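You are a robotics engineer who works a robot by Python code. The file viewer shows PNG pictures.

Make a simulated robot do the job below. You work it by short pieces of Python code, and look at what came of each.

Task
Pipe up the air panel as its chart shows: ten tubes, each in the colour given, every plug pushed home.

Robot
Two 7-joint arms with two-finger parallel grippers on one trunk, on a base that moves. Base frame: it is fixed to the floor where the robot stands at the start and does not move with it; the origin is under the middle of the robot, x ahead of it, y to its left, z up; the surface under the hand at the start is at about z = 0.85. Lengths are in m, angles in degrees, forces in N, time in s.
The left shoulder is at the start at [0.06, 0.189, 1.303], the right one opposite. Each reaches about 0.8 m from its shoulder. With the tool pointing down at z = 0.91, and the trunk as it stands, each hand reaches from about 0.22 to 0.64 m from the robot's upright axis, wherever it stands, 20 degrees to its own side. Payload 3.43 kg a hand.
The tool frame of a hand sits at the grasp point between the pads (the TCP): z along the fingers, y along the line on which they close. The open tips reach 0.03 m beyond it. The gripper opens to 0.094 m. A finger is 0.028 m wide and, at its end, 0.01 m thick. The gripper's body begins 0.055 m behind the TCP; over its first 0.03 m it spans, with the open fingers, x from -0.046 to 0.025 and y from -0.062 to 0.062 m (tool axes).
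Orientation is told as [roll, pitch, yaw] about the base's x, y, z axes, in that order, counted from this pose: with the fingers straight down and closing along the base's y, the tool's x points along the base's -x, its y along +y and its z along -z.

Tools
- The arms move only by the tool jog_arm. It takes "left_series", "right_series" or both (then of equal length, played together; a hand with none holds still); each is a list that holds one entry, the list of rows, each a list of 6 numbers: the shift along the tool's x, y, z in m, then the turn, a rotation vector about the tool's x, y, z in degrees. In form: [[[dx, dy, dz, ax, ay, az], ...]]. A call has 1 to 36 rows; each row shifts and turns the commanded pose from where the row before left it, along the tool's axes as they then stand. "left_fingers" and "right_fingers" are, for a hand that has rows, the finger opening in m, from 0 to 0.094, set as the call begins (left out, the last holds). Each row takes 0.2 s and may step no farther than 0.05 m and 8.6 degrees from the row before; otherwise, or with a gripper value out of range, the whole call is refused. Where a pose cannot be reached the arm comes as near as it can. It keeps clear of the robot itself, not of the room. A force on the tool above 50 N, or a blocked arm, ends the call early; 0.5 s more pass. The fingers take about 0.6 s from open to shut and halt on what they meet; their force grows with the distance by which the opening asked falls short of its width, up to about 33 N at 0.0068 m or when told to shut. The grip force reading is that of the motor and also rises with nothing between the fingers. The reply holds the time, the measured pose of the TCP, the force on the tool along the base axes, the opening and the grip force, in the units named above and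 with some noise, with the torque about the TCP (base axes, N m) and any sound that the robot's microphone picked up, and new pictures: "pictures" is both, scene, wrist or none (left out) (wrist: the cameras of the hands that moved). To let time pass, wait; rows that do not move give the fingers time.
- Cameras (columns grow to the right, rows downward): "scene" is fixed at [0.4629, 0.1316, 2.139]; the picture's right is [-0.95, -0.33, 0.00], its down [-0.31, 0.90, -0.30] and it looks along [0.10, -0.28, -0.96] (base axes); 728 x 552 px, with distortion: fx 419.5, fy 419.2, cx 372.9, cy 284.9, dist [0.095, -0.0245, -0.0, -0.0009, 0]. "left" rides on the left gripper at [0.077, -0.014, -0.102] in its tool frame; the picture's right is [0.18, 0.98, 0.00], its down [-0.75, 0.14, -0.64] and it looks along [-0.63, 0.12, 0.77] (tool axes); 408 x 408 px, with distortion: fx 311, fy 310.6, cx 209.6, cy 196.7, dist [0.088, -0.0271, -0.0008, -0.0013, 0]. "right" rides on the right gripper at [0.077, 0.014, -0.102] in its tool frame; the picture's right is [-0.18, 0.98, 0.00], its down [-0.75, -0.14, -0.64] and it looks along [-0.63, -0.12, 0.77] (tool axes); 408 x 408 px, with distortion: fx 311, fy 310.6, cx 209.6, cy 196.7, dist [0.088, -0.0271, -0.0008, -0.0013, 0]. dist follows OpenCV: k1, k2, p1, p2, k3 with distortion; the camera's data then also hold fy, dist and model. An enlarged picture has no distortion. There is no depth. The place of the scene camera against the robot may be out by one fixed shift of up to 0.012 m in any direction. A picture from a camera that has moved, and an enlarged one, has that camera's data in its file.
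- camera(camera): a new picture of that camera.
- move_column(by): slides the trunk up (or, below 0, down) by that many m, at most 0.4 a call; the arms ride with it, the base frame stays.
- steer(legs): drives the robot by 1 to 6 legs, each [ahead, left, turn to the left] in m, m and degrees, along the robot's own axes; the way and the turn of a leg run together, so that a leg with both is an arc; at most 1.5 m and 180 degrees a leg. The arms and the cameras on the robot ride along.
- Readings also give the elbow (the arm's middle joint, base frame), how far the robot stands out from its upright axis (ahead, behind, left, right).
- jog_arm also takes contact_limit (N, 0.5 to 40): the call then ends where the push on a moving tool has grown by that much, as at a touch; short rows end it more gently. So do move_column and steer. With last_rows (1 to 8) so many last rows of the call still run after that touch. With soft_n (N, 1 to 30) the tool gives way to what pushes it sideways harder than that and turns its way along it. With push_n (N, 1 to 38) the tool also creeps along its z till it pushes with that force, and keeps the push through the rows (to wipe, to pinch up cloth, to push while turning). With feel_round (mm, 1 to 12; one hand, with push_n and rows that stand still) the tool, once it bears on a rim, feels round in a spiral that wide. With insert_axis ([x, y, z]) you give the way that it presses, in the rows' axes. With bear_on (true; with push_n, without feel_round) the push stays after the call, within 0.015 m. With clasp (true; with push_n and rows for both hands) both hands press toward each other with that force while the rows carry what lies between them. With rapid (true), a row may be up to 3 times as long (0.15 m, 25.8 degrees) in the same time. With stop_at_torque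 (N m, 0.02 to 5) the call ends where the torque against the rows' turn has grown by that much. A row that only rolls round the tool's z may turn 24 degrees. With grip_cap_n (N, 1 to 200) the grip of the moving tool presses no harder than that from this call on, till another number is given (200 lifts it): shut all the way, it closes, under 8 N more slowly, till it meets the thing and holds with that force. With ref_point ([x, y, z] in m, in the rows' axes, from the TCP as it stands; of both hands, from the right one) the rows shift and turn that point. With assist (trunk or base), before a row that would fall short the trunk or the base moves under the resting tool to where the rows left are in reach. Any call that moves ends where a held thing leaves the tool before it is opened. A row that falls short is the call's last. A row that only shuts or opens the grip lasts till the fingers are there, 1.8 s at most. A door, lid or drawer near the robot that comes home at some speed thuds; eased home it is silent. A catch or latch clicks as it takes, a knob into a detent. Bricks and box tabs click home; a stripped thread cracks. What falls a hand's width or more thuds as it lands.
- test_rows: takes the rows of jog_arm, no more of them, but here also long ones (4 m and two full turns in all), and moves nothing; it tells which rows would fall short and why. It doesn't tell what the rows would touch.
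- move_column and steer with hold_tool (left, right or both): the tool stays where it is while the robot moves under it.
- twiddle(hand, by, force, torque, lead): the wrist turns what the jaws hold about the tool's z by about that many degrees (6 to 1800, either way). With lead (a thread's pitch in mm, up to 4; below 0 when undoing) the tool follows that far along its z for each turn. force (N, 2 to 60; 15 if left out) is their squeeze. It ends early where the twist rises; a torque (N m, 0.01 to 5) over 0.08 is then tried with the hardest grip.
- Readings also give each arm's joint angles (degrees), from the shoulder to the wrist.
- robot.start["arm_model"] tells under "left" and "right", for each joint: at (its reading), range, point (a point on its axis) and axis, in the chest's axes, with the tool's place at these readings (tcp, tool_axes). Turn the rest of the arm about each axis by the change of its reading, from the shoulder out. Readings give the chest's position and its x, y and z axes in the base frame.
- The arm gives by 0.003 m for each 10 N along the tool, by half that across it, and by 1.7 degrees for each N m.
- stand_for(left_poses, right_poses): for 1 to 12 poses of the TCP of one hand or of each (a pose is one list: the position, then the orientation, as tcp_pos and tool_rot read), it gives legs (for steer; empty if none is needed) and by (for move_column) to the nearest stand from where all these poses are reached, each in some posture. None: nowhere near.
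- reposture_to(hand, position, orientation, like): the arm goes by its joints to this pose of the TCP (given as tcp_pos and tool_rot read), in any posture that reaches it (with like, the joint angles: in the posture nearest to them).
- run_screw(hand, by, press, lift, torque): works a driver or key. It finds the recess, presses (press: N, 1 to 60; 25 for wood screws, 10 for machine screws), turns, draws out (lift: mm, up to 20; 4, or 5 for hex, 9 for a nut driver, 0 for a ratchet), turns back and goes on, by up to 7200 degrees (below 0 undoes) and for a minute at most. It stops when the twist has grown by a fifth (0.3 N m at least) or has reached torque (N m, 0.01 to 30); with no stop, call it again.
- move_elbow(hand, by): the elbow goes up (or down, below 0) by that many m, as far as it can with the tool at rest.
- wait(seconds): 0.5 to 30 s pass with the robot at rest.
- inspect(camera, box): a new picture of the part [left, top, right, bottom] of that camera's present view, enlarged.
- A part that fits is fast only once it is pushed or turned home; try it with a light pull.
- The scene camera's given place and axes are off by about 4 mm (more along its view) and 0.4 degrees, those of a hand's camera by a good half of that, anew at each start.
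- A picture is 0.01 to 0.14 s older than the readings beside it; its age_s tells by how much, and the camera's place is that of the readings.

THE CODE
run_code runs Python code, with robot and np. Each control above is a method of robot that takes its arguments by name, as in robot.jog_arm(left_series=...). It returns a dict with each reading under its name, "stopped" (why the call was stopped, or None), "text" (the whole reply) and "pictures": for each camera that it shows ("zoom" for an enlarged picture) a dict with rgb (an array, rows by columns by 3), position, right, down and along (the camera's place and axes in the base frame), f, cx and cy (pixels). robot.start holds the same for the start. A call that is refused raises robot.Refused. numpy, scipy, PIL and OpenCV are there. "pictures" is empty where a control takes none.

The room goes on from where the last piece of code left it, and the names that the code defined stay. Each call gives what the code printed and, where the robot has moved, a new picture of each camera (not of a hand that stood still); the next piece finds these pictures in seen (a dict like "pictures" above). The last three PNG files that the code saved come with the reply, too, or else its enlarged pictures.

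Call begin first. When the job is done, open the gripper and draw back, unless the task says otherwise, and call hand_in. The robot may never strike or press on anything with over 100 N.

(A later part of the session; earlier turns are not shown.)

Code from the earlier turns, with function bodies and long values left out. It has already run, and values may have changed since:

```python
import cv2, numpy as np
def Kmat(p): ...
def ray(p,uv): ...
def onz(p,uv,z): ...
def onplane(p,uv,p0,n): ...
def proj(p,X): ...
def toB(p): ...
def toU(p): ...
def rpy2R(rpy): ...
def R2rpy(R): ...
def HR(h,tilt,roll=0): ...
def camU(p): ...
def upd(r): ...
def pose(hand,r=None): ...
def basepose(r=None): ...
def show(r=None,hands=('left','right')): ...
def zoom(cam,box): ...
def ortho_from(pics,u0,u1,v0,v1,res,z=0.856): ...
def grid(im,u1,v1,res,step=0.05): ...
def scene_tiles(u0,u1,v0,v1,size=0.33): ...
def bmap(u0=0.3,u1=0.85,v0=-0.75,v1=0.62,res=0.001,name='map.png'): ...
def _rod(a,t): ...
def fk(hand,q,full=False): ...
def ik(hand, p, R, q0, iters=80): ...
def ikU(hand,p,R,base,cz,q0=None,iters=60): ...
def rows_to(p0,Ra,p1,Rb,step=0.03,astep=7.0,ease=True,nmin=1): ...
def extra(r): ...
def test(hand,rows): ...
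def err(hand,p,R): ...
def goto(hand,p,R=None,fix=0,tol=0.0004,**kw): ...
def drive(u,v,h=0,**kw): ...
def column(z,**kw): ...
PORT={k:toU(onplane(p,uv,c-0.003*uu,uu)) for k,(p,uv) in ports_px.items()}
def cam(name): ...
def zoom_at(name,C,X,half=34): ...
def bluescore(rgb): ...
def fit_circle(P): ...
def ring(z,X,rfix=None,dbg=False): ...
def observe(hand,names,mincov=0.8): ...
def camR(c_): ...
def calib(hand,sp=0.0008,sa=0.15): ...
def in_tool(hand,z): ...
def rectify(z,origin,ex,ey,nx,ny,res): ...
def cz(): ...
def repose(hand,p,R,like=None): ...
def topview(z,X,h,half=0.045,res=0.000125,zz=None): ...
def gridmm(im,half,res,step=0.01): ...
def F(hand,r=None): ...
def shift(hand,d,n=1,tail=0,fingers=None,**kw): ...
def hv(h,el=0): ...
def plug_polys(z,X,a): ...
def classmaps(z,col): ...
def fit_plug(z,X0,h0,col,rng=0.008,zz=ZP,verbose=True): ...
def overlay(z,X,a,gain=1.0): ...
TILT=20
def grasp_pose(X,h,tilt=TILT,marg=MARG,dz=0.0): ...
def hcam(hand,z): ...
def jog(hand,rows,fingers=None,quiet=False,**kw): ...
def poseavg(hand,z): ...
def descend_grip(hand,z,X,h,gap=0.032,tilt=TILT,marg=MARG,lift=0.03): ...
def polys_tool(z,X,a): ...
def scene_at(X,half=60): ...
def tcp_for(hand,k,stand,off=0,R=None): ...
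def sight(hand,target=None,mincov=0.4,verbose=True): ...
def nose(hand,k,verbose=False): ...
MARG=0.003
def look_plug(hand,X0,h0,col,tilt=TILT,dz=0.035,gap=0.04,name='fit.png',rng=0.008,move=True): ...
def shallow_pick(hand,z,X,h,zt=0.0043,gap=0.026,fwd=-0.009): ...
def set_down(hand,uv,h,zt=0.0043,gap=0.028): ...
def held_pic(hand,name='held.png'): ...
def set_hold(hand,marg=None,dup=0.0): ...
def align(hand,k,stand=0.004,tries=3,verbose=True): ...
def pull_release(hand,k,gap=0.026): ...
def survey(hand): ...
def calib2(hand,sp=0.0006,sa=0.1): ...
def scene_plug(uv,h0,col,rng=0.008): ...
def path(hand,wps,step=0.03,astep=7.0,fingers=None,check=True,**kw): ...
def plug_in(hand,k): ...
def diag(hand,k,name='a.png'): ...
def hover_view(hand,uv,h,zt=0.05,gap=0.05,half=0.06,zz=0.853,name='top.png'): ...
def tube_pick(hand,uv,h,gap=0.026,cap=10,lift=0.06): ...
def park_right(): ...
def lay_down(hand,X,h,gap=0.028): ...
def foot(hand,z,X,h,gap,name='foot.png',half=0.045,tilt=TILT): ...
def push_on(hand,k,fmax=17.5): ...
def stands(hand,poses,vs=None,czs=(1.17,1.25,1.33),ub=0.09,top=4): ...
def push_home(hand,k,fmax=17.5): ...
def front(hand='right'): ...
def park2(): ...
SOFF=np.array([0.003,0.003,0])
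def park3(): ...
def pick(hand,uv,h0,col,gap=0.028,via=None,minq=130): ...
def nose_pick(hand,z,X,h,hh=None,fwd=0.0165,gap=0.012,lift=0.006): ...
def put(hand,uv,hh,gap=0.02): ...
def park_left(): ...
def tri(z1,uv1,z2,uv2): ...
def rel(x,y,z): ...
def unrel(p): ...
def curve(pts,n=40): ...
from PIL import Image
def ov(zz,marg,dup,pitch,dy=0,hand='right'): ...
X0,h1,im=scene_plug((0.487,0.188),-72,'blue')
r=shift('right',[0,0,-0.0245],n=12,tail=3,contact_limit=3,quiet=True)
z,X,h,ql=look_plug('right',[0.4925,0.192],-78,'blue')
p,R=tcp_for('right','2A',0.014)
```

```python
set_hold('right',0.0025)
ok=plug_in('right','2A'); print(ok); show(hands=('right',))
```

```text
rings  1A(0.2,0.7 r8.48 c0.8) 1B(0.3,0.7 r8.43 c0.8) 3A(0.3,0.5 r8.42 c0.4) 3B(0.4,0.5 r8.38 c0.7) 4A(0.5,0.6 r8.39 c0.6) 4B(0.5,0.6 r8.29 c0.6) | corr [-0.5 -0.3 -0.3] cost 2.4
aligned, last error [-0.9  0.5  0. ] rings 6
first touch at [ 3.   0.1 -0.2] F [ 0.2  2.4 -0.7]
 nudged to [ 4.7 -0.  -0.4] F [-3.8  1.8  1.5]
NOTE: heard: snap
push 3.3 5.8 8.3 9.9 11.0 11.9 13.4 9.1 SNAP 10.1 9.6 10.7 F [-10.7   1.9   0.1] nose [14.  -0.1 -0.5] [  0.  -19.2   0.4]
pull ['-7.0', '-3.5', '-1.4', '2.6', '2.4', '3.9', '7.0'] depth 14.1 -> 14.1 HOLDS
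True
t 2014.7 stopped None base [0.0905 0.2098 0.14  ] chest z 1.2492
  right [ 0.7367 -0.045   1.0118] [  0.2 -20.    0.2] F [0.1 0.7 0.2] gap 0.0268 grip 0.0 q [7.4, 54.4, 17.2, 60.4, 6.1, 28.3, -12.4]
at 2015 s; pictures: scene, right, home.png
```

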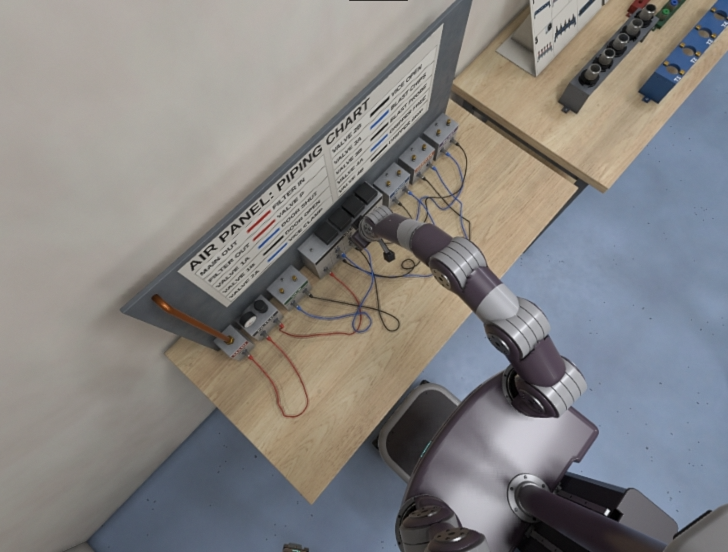

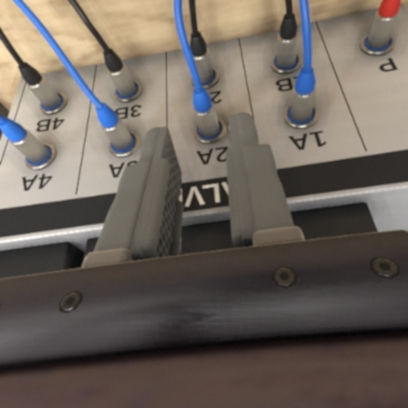

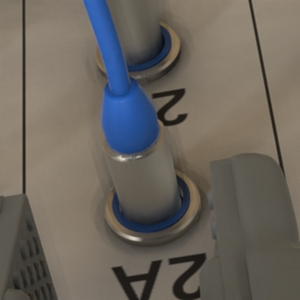

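```python
path('right',[([0.66,-0.045,1.07],HR(0,16))],step=0.03); park3()
jog('right',[[0]*6]*3,0.08); jog('left',[[0]*6]*3,0.08)
drive(-0.12,0.15,contact_limit=8); show()
im=bmap(0.42,0.86,-0.64,0.52,res=0.0008)
# chart, rectified on the board's plane
pics=[zoom('scene',b) for b in ([160,170,330,320],[240,110,410,260],[310,10,480,200])]
W,H=1300,420; vv=np.linspace(0.50,-0.66,W); zz_=np.linspace(1.36,0.985,H); out=np.zeros((H,W,3),np.uint8); best=np.full((H,W),-1.)
V,Z=np.meshgrid(vv,zz_); P=np.stack([np.full_like(V,0.85),V,Z],-1).reshape(-1,3)
for p in pics:
    D=P-p['position']; zc=D@p['along']; mx=(D@p['right']/zc*p['f']+p['cx']).reshape(H,W).astype(np.float32); my=(D@p['down']/zc*p['f']+p['cy']).reshape(H,W).astype(np.float32)
    h_,w_=p['rgb'].shape[:2]; m=np.minimum(np.minimum(mx,w_-1-mx),np.minimum(my,h_-1-my)); s_=(m>best)&(m>=0)
    out[s_]=cv2.remap(np.ascontiguousarray(p['rgb']).astype(np.uint8),mx,my,cv2.INTER_CUBIC)[s_]; best[s_]=m[s_]
Image.fromarray(out).save('chart.png')
```

```text
t 2027.2 stopped None base [-0.1208  0.1466  0.34  ] chest z 1.2545
  left [0.1125 0.5598 1.1476] [ 0.  -8.4 29.7] F [0.3 0.3 0. ] gap 0.0801 grip 0.1 q [55.3, -8.4, 29.1, 123.4, 7.6, 28.7, -32.4]
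  right [ 0.1214 -0.1384  1.1303] [ -0.2  -8.1 -20. ] F [-0.1 -0.1 -0.4] gap 0.0805 grip 0.0 q [29.8, -18.7, 30.3, 140.0, 3.2, 20.6, -12.6]
at 2027 s; pictures: scene, right, left, map.png, chart.png
```

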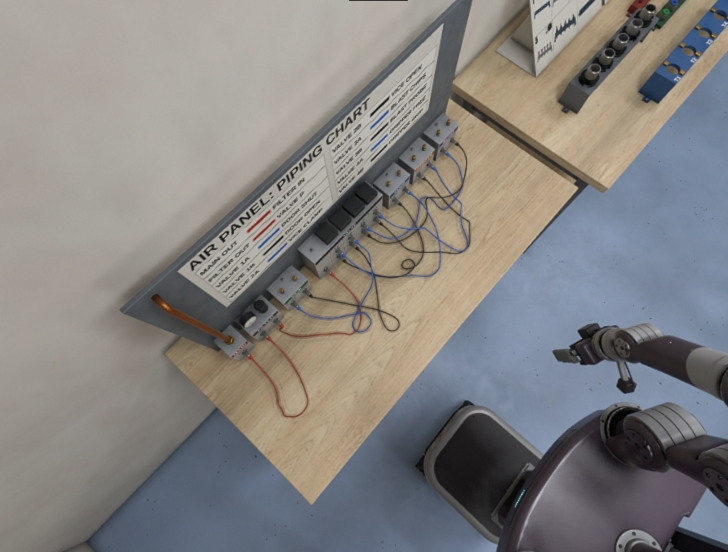

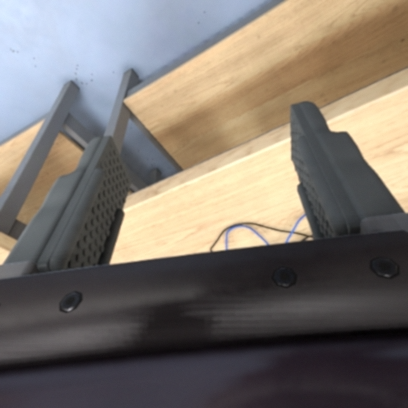

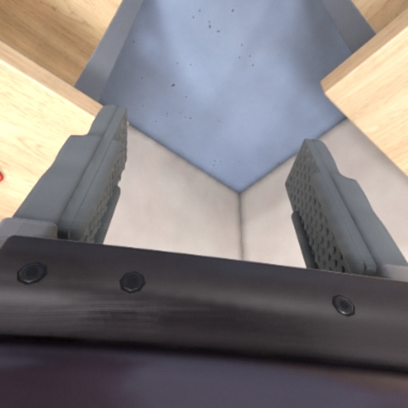

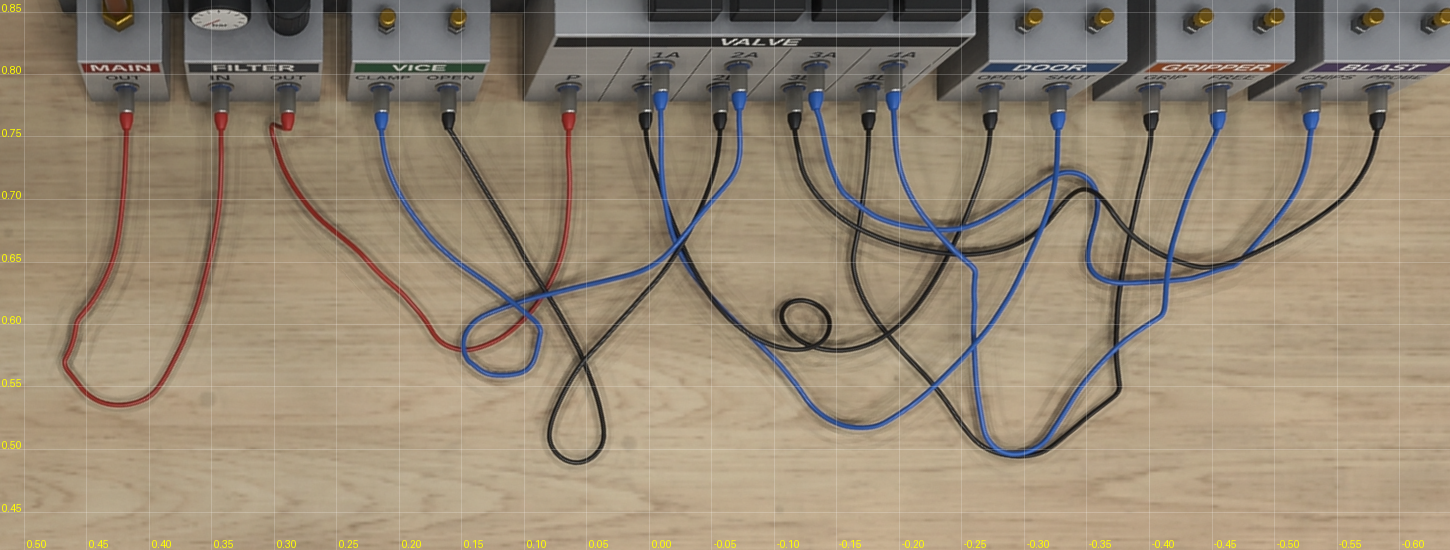

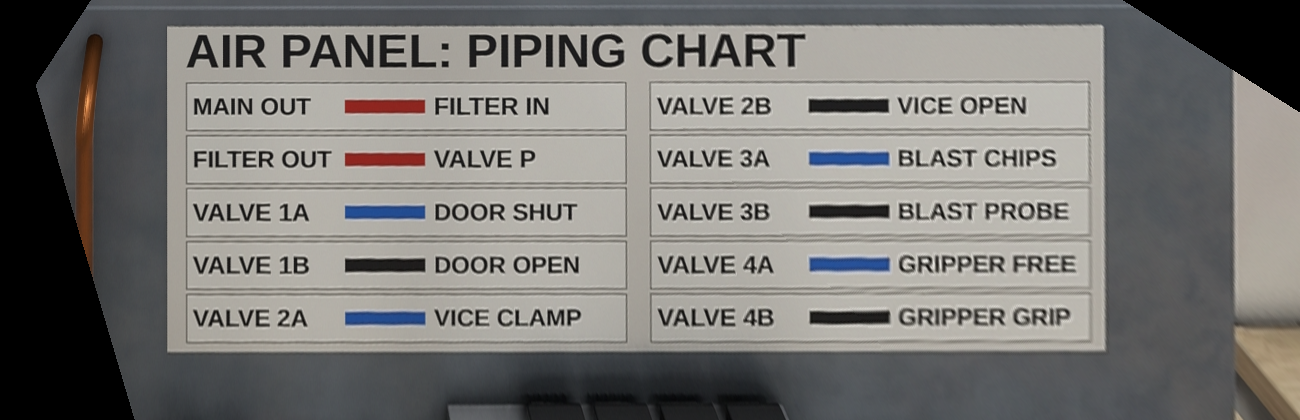

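```python
jog('left',[[0]*6]*2,0.04)
drive(0.095,0.33,contact_limit=8)
path('right',[([0.50,0.15,1.07],HR(0,10)),([0.66,0.27,1.02],HR(20,5))],step=0.035,fingers=0.04)
zt_=hover_view('right',(0.68,0.268),28,zt=0.07,gap=0.04,half=0.08,zz=0.865); show()
zs=scene_at([0.72,0.28,0.87],half=30); Image.fromarray(zs['rgb']).save('a.png')
```

```text
t 2038.8 stopped None base [0.0973 0.3362 0.94  ] chest z 1.2507
  left [0.3203 0.7524 1.148 ] [ 0.  -8.4 30.3] F [ 0.3 -0.6  0.6] gap 0.04 grip 0.0 q [55.5, -9.2, 28.9, 123.2, 7.6, 29.7, -32.4]
  right [0.6798 0.2666 0.9511] [ 0.3 -0.3 28.2] F [-0.2  0.8 -0.2] gap 0.0403 grip 0.0 q [-11.8, 65.9, 12.9, 53.2, 0.5, 47.7, -16.0]
at 2039 s; pictures: scene, right, left, top.png, a.png
```

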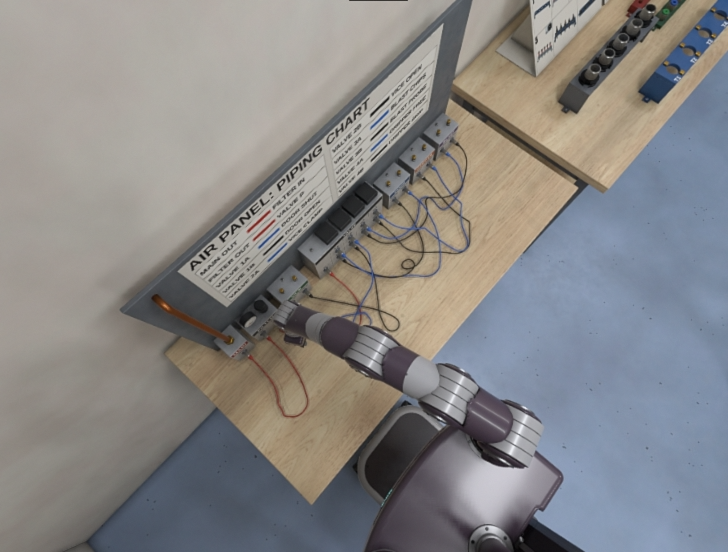

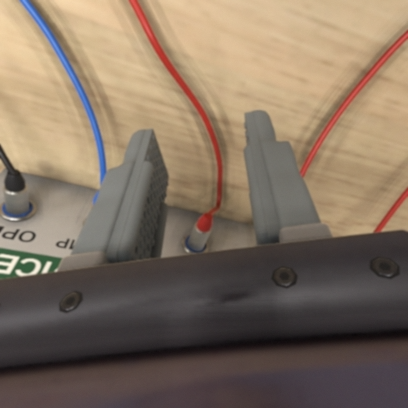

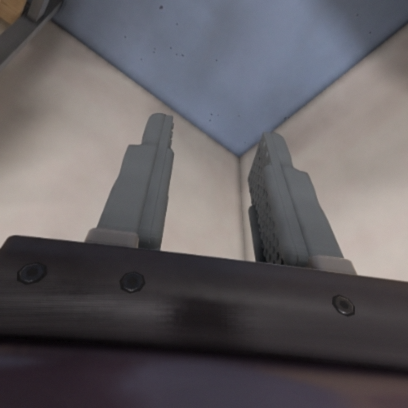

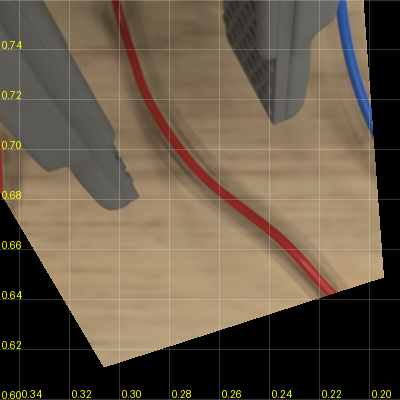

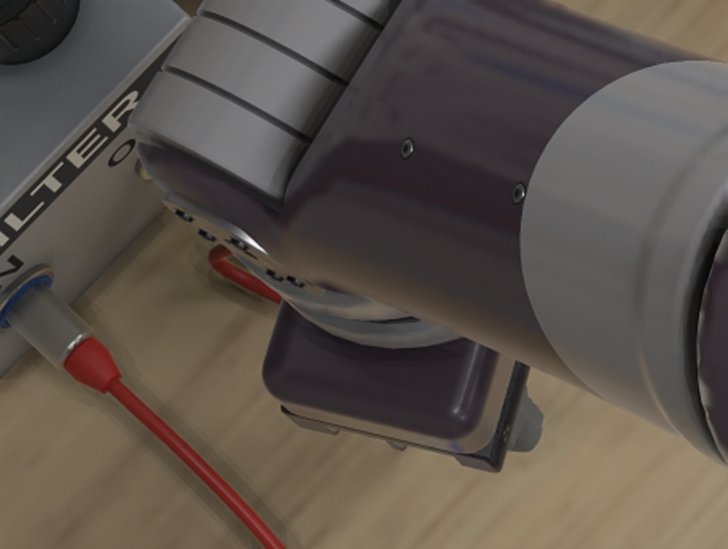

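```python
tube_pick('right',(0.694,0.273),40,gap=0.022,cap=8,lift=0.02)
path('right',[([0.66,0.288,0.916],HR(0,0))],step=0.006,astep=5,contact_limit=3)
r=shift('right',[-0.04,0,0],n=20,contact_limit=2.5,quiet=True); print(r['stopped'],pose('right')[0],F('right'))
robot.wait(seconds=1)
```

```text
touch -0.0002
gap 0.0035 8.6
gap 0.0035 [ 0.   0.  -1.2]
stopped in row 13 (right hand): the force on the tool changed by as much as was asked; the commanded pose now lies on the row's line, as far along as the tool got [0.6381 0.2904 0.9147] [ 1.7772 -0.884  -0.8   ]
at 2054 s; pictures: scene, right
```

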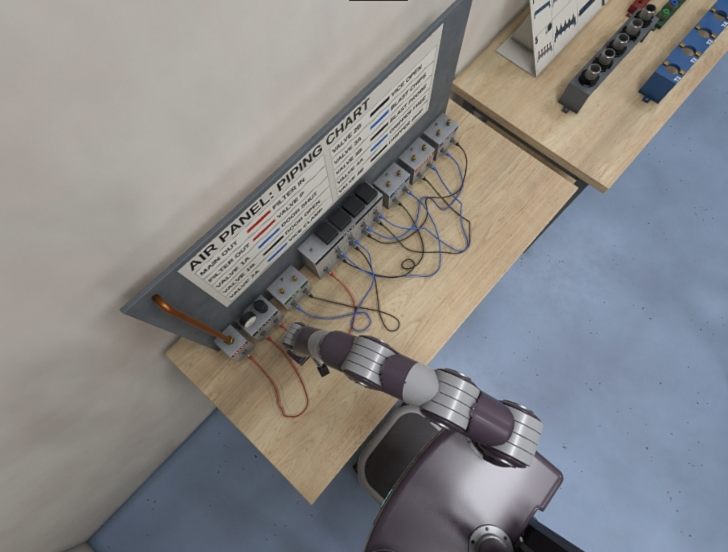

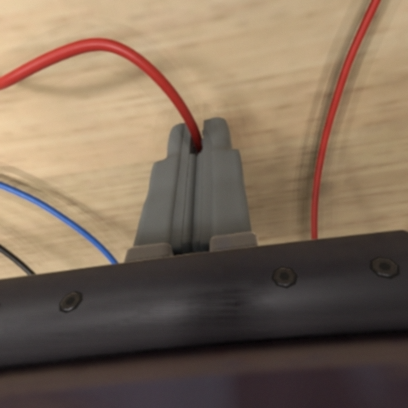

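```python
path('right',[([0.646,0.286,0.897],HR(12,0))],step=0.005)
jog('right',[[0]*6]*5,0.034,grip_cap_n=200)
shift('right',[0,0,0.09],n=12,tail=3); show(hands=('right',))
```

```text
t 2059.7 stopped None base [0.0973 0.3362 0.94  ] chest z 1.2507
  right [0.6439 0.2848 0.9865] [ 0.   0.1 12.1] F [0.8 0.2 1.2] gap 0.0337 grip 0.1 q [-14.7, 53.4, 18.2, 64.3, 0.0, 44.0, 3.5]
at 2060 s; pictures: scene, right
```

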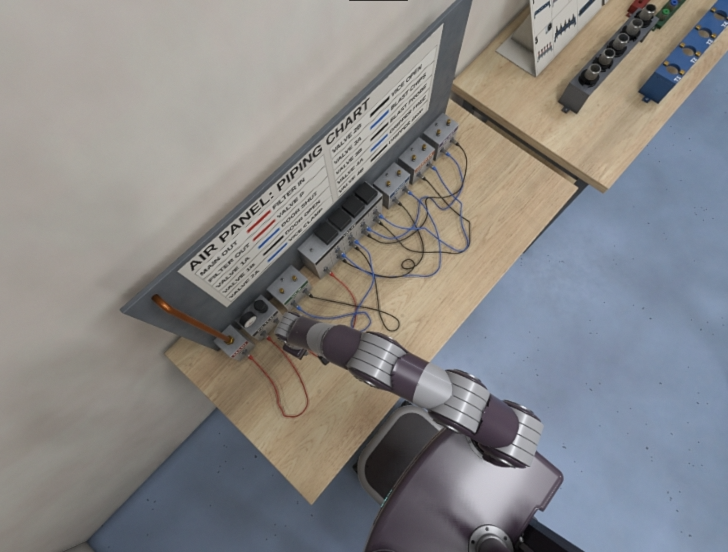

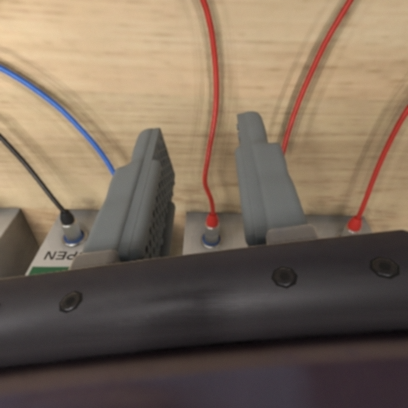

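```python
path('right',[([0.60,0.25,1.06],HR(0,8))],step=0.03); park3()
jog('right',[[0]*6]*3,0.08); jog('left',[[0]*6]*3,0.08)
drive(-0.12,0.15,contact_limit=8); robot.wait(seconds=3); show()
pics=scene_tiles(0.42,0.86,-0.64,0.52)
grid(ortho_from(pics,0.42,0.86,-0.64,0.52,0.0008),0.86,0.52,0.0008).save('map.png')
rows=[]
for ks in (list(PORT)[:10],list(PORT)[10:]):
    t=[]
    for k in ks:
        P=PORT[k]; zs=scene_at(P-[0.015,0,0],half=22); c0=P-SOFF*[1,1,0]
        im=ortho_from([zs],c0[0]-0.05,c0[0]+0.015,c0[1]-0.0175,c0[1]+0.0175,0.00025,z=P[2]).copy()
        cv2.putText(im,k,(3,250),0,0.55,(255,255,0),1,cv2.LINE_AA); t.append(im)
    rows.append(np.hstack(t))
Image.fromarray(np.vstack(rows)).save('a.png')
```

```text
t 2073.2 stopped None base [-0.1204  0.1515  0.74  ] chest z 1.257
  left [0.1051 0.5639 1.1476] [ 0.  -8.5 30.2] F [-0.3 -0.3 -0.6] gap 0.08 grip 0.0 q [55.3, -9.8, 31.5, 122.0, 7.6, 28.9, -32.4]
  right [ 0.1147 -0.1428  1.1318] [  0.1  -8.2 -19.8] F [-0.5  0.1 -0.5] gap 0.0803 grip 0.1 q [34.0, -18.6, 29.7, 140.5, 5.3, 20.7, -18.1]
at 2076 s; pictures: scene, right, left, map.png, a.png
```

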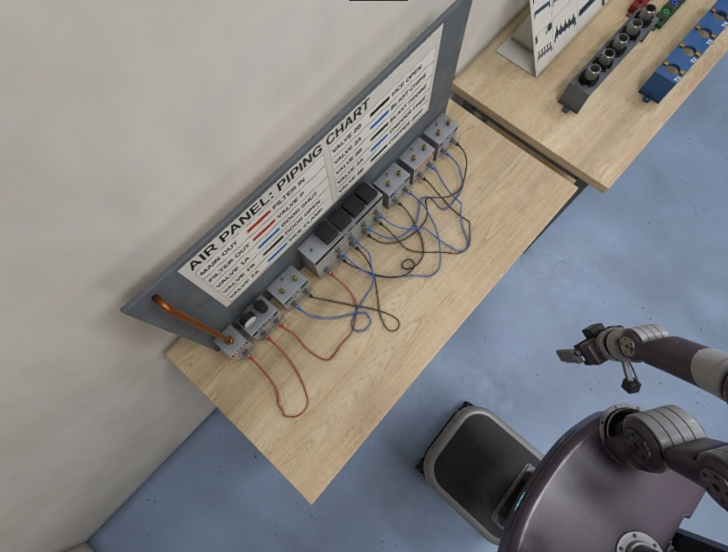

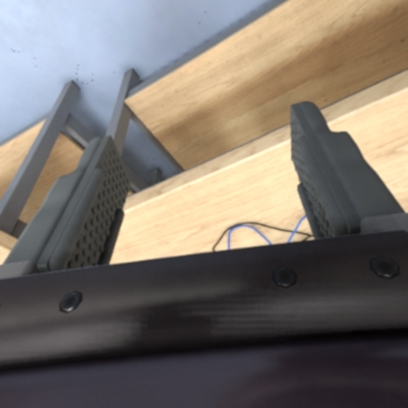

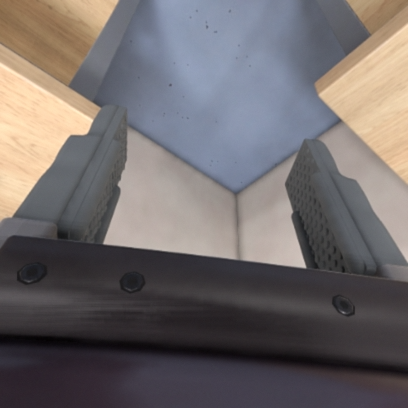

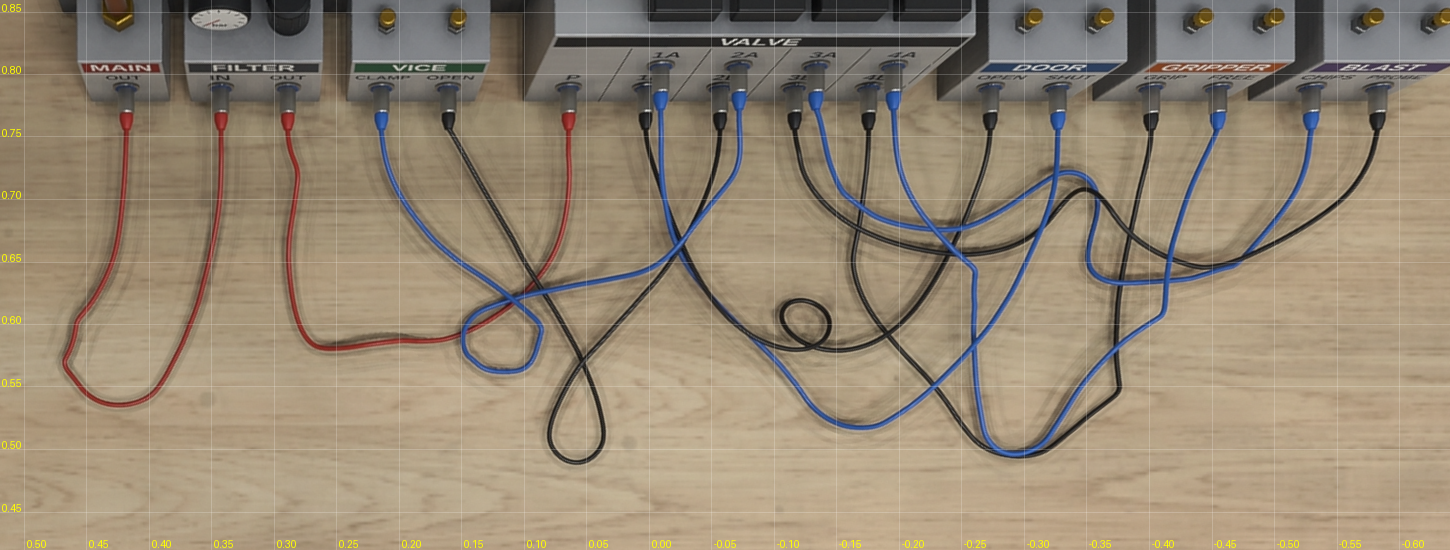

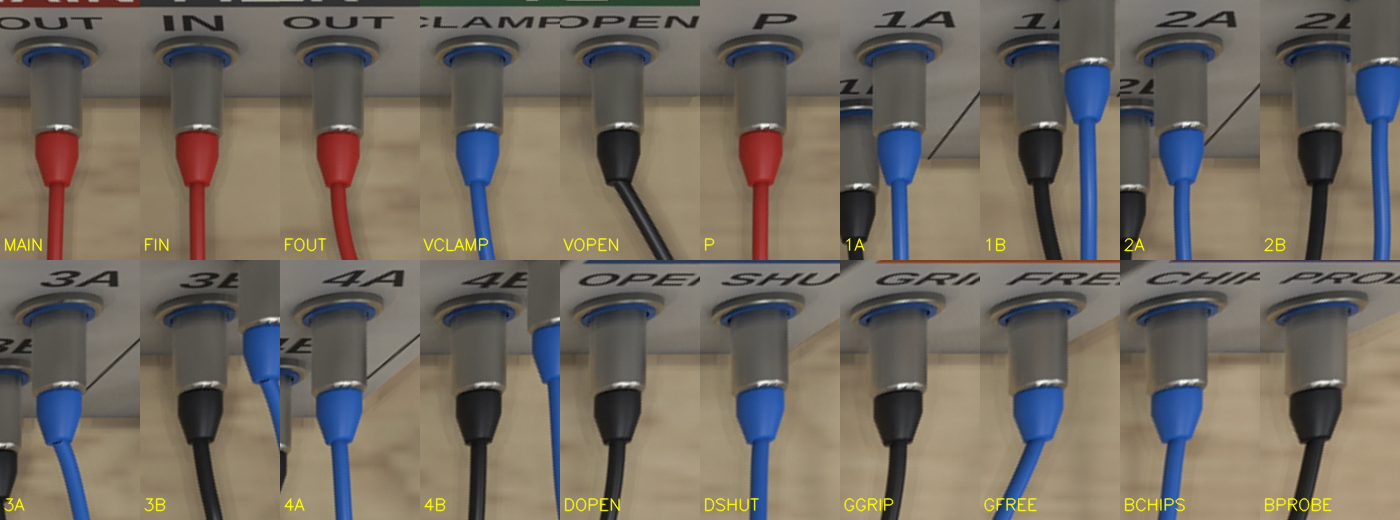

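Request:
hand_in()

```text
Handed in.
```

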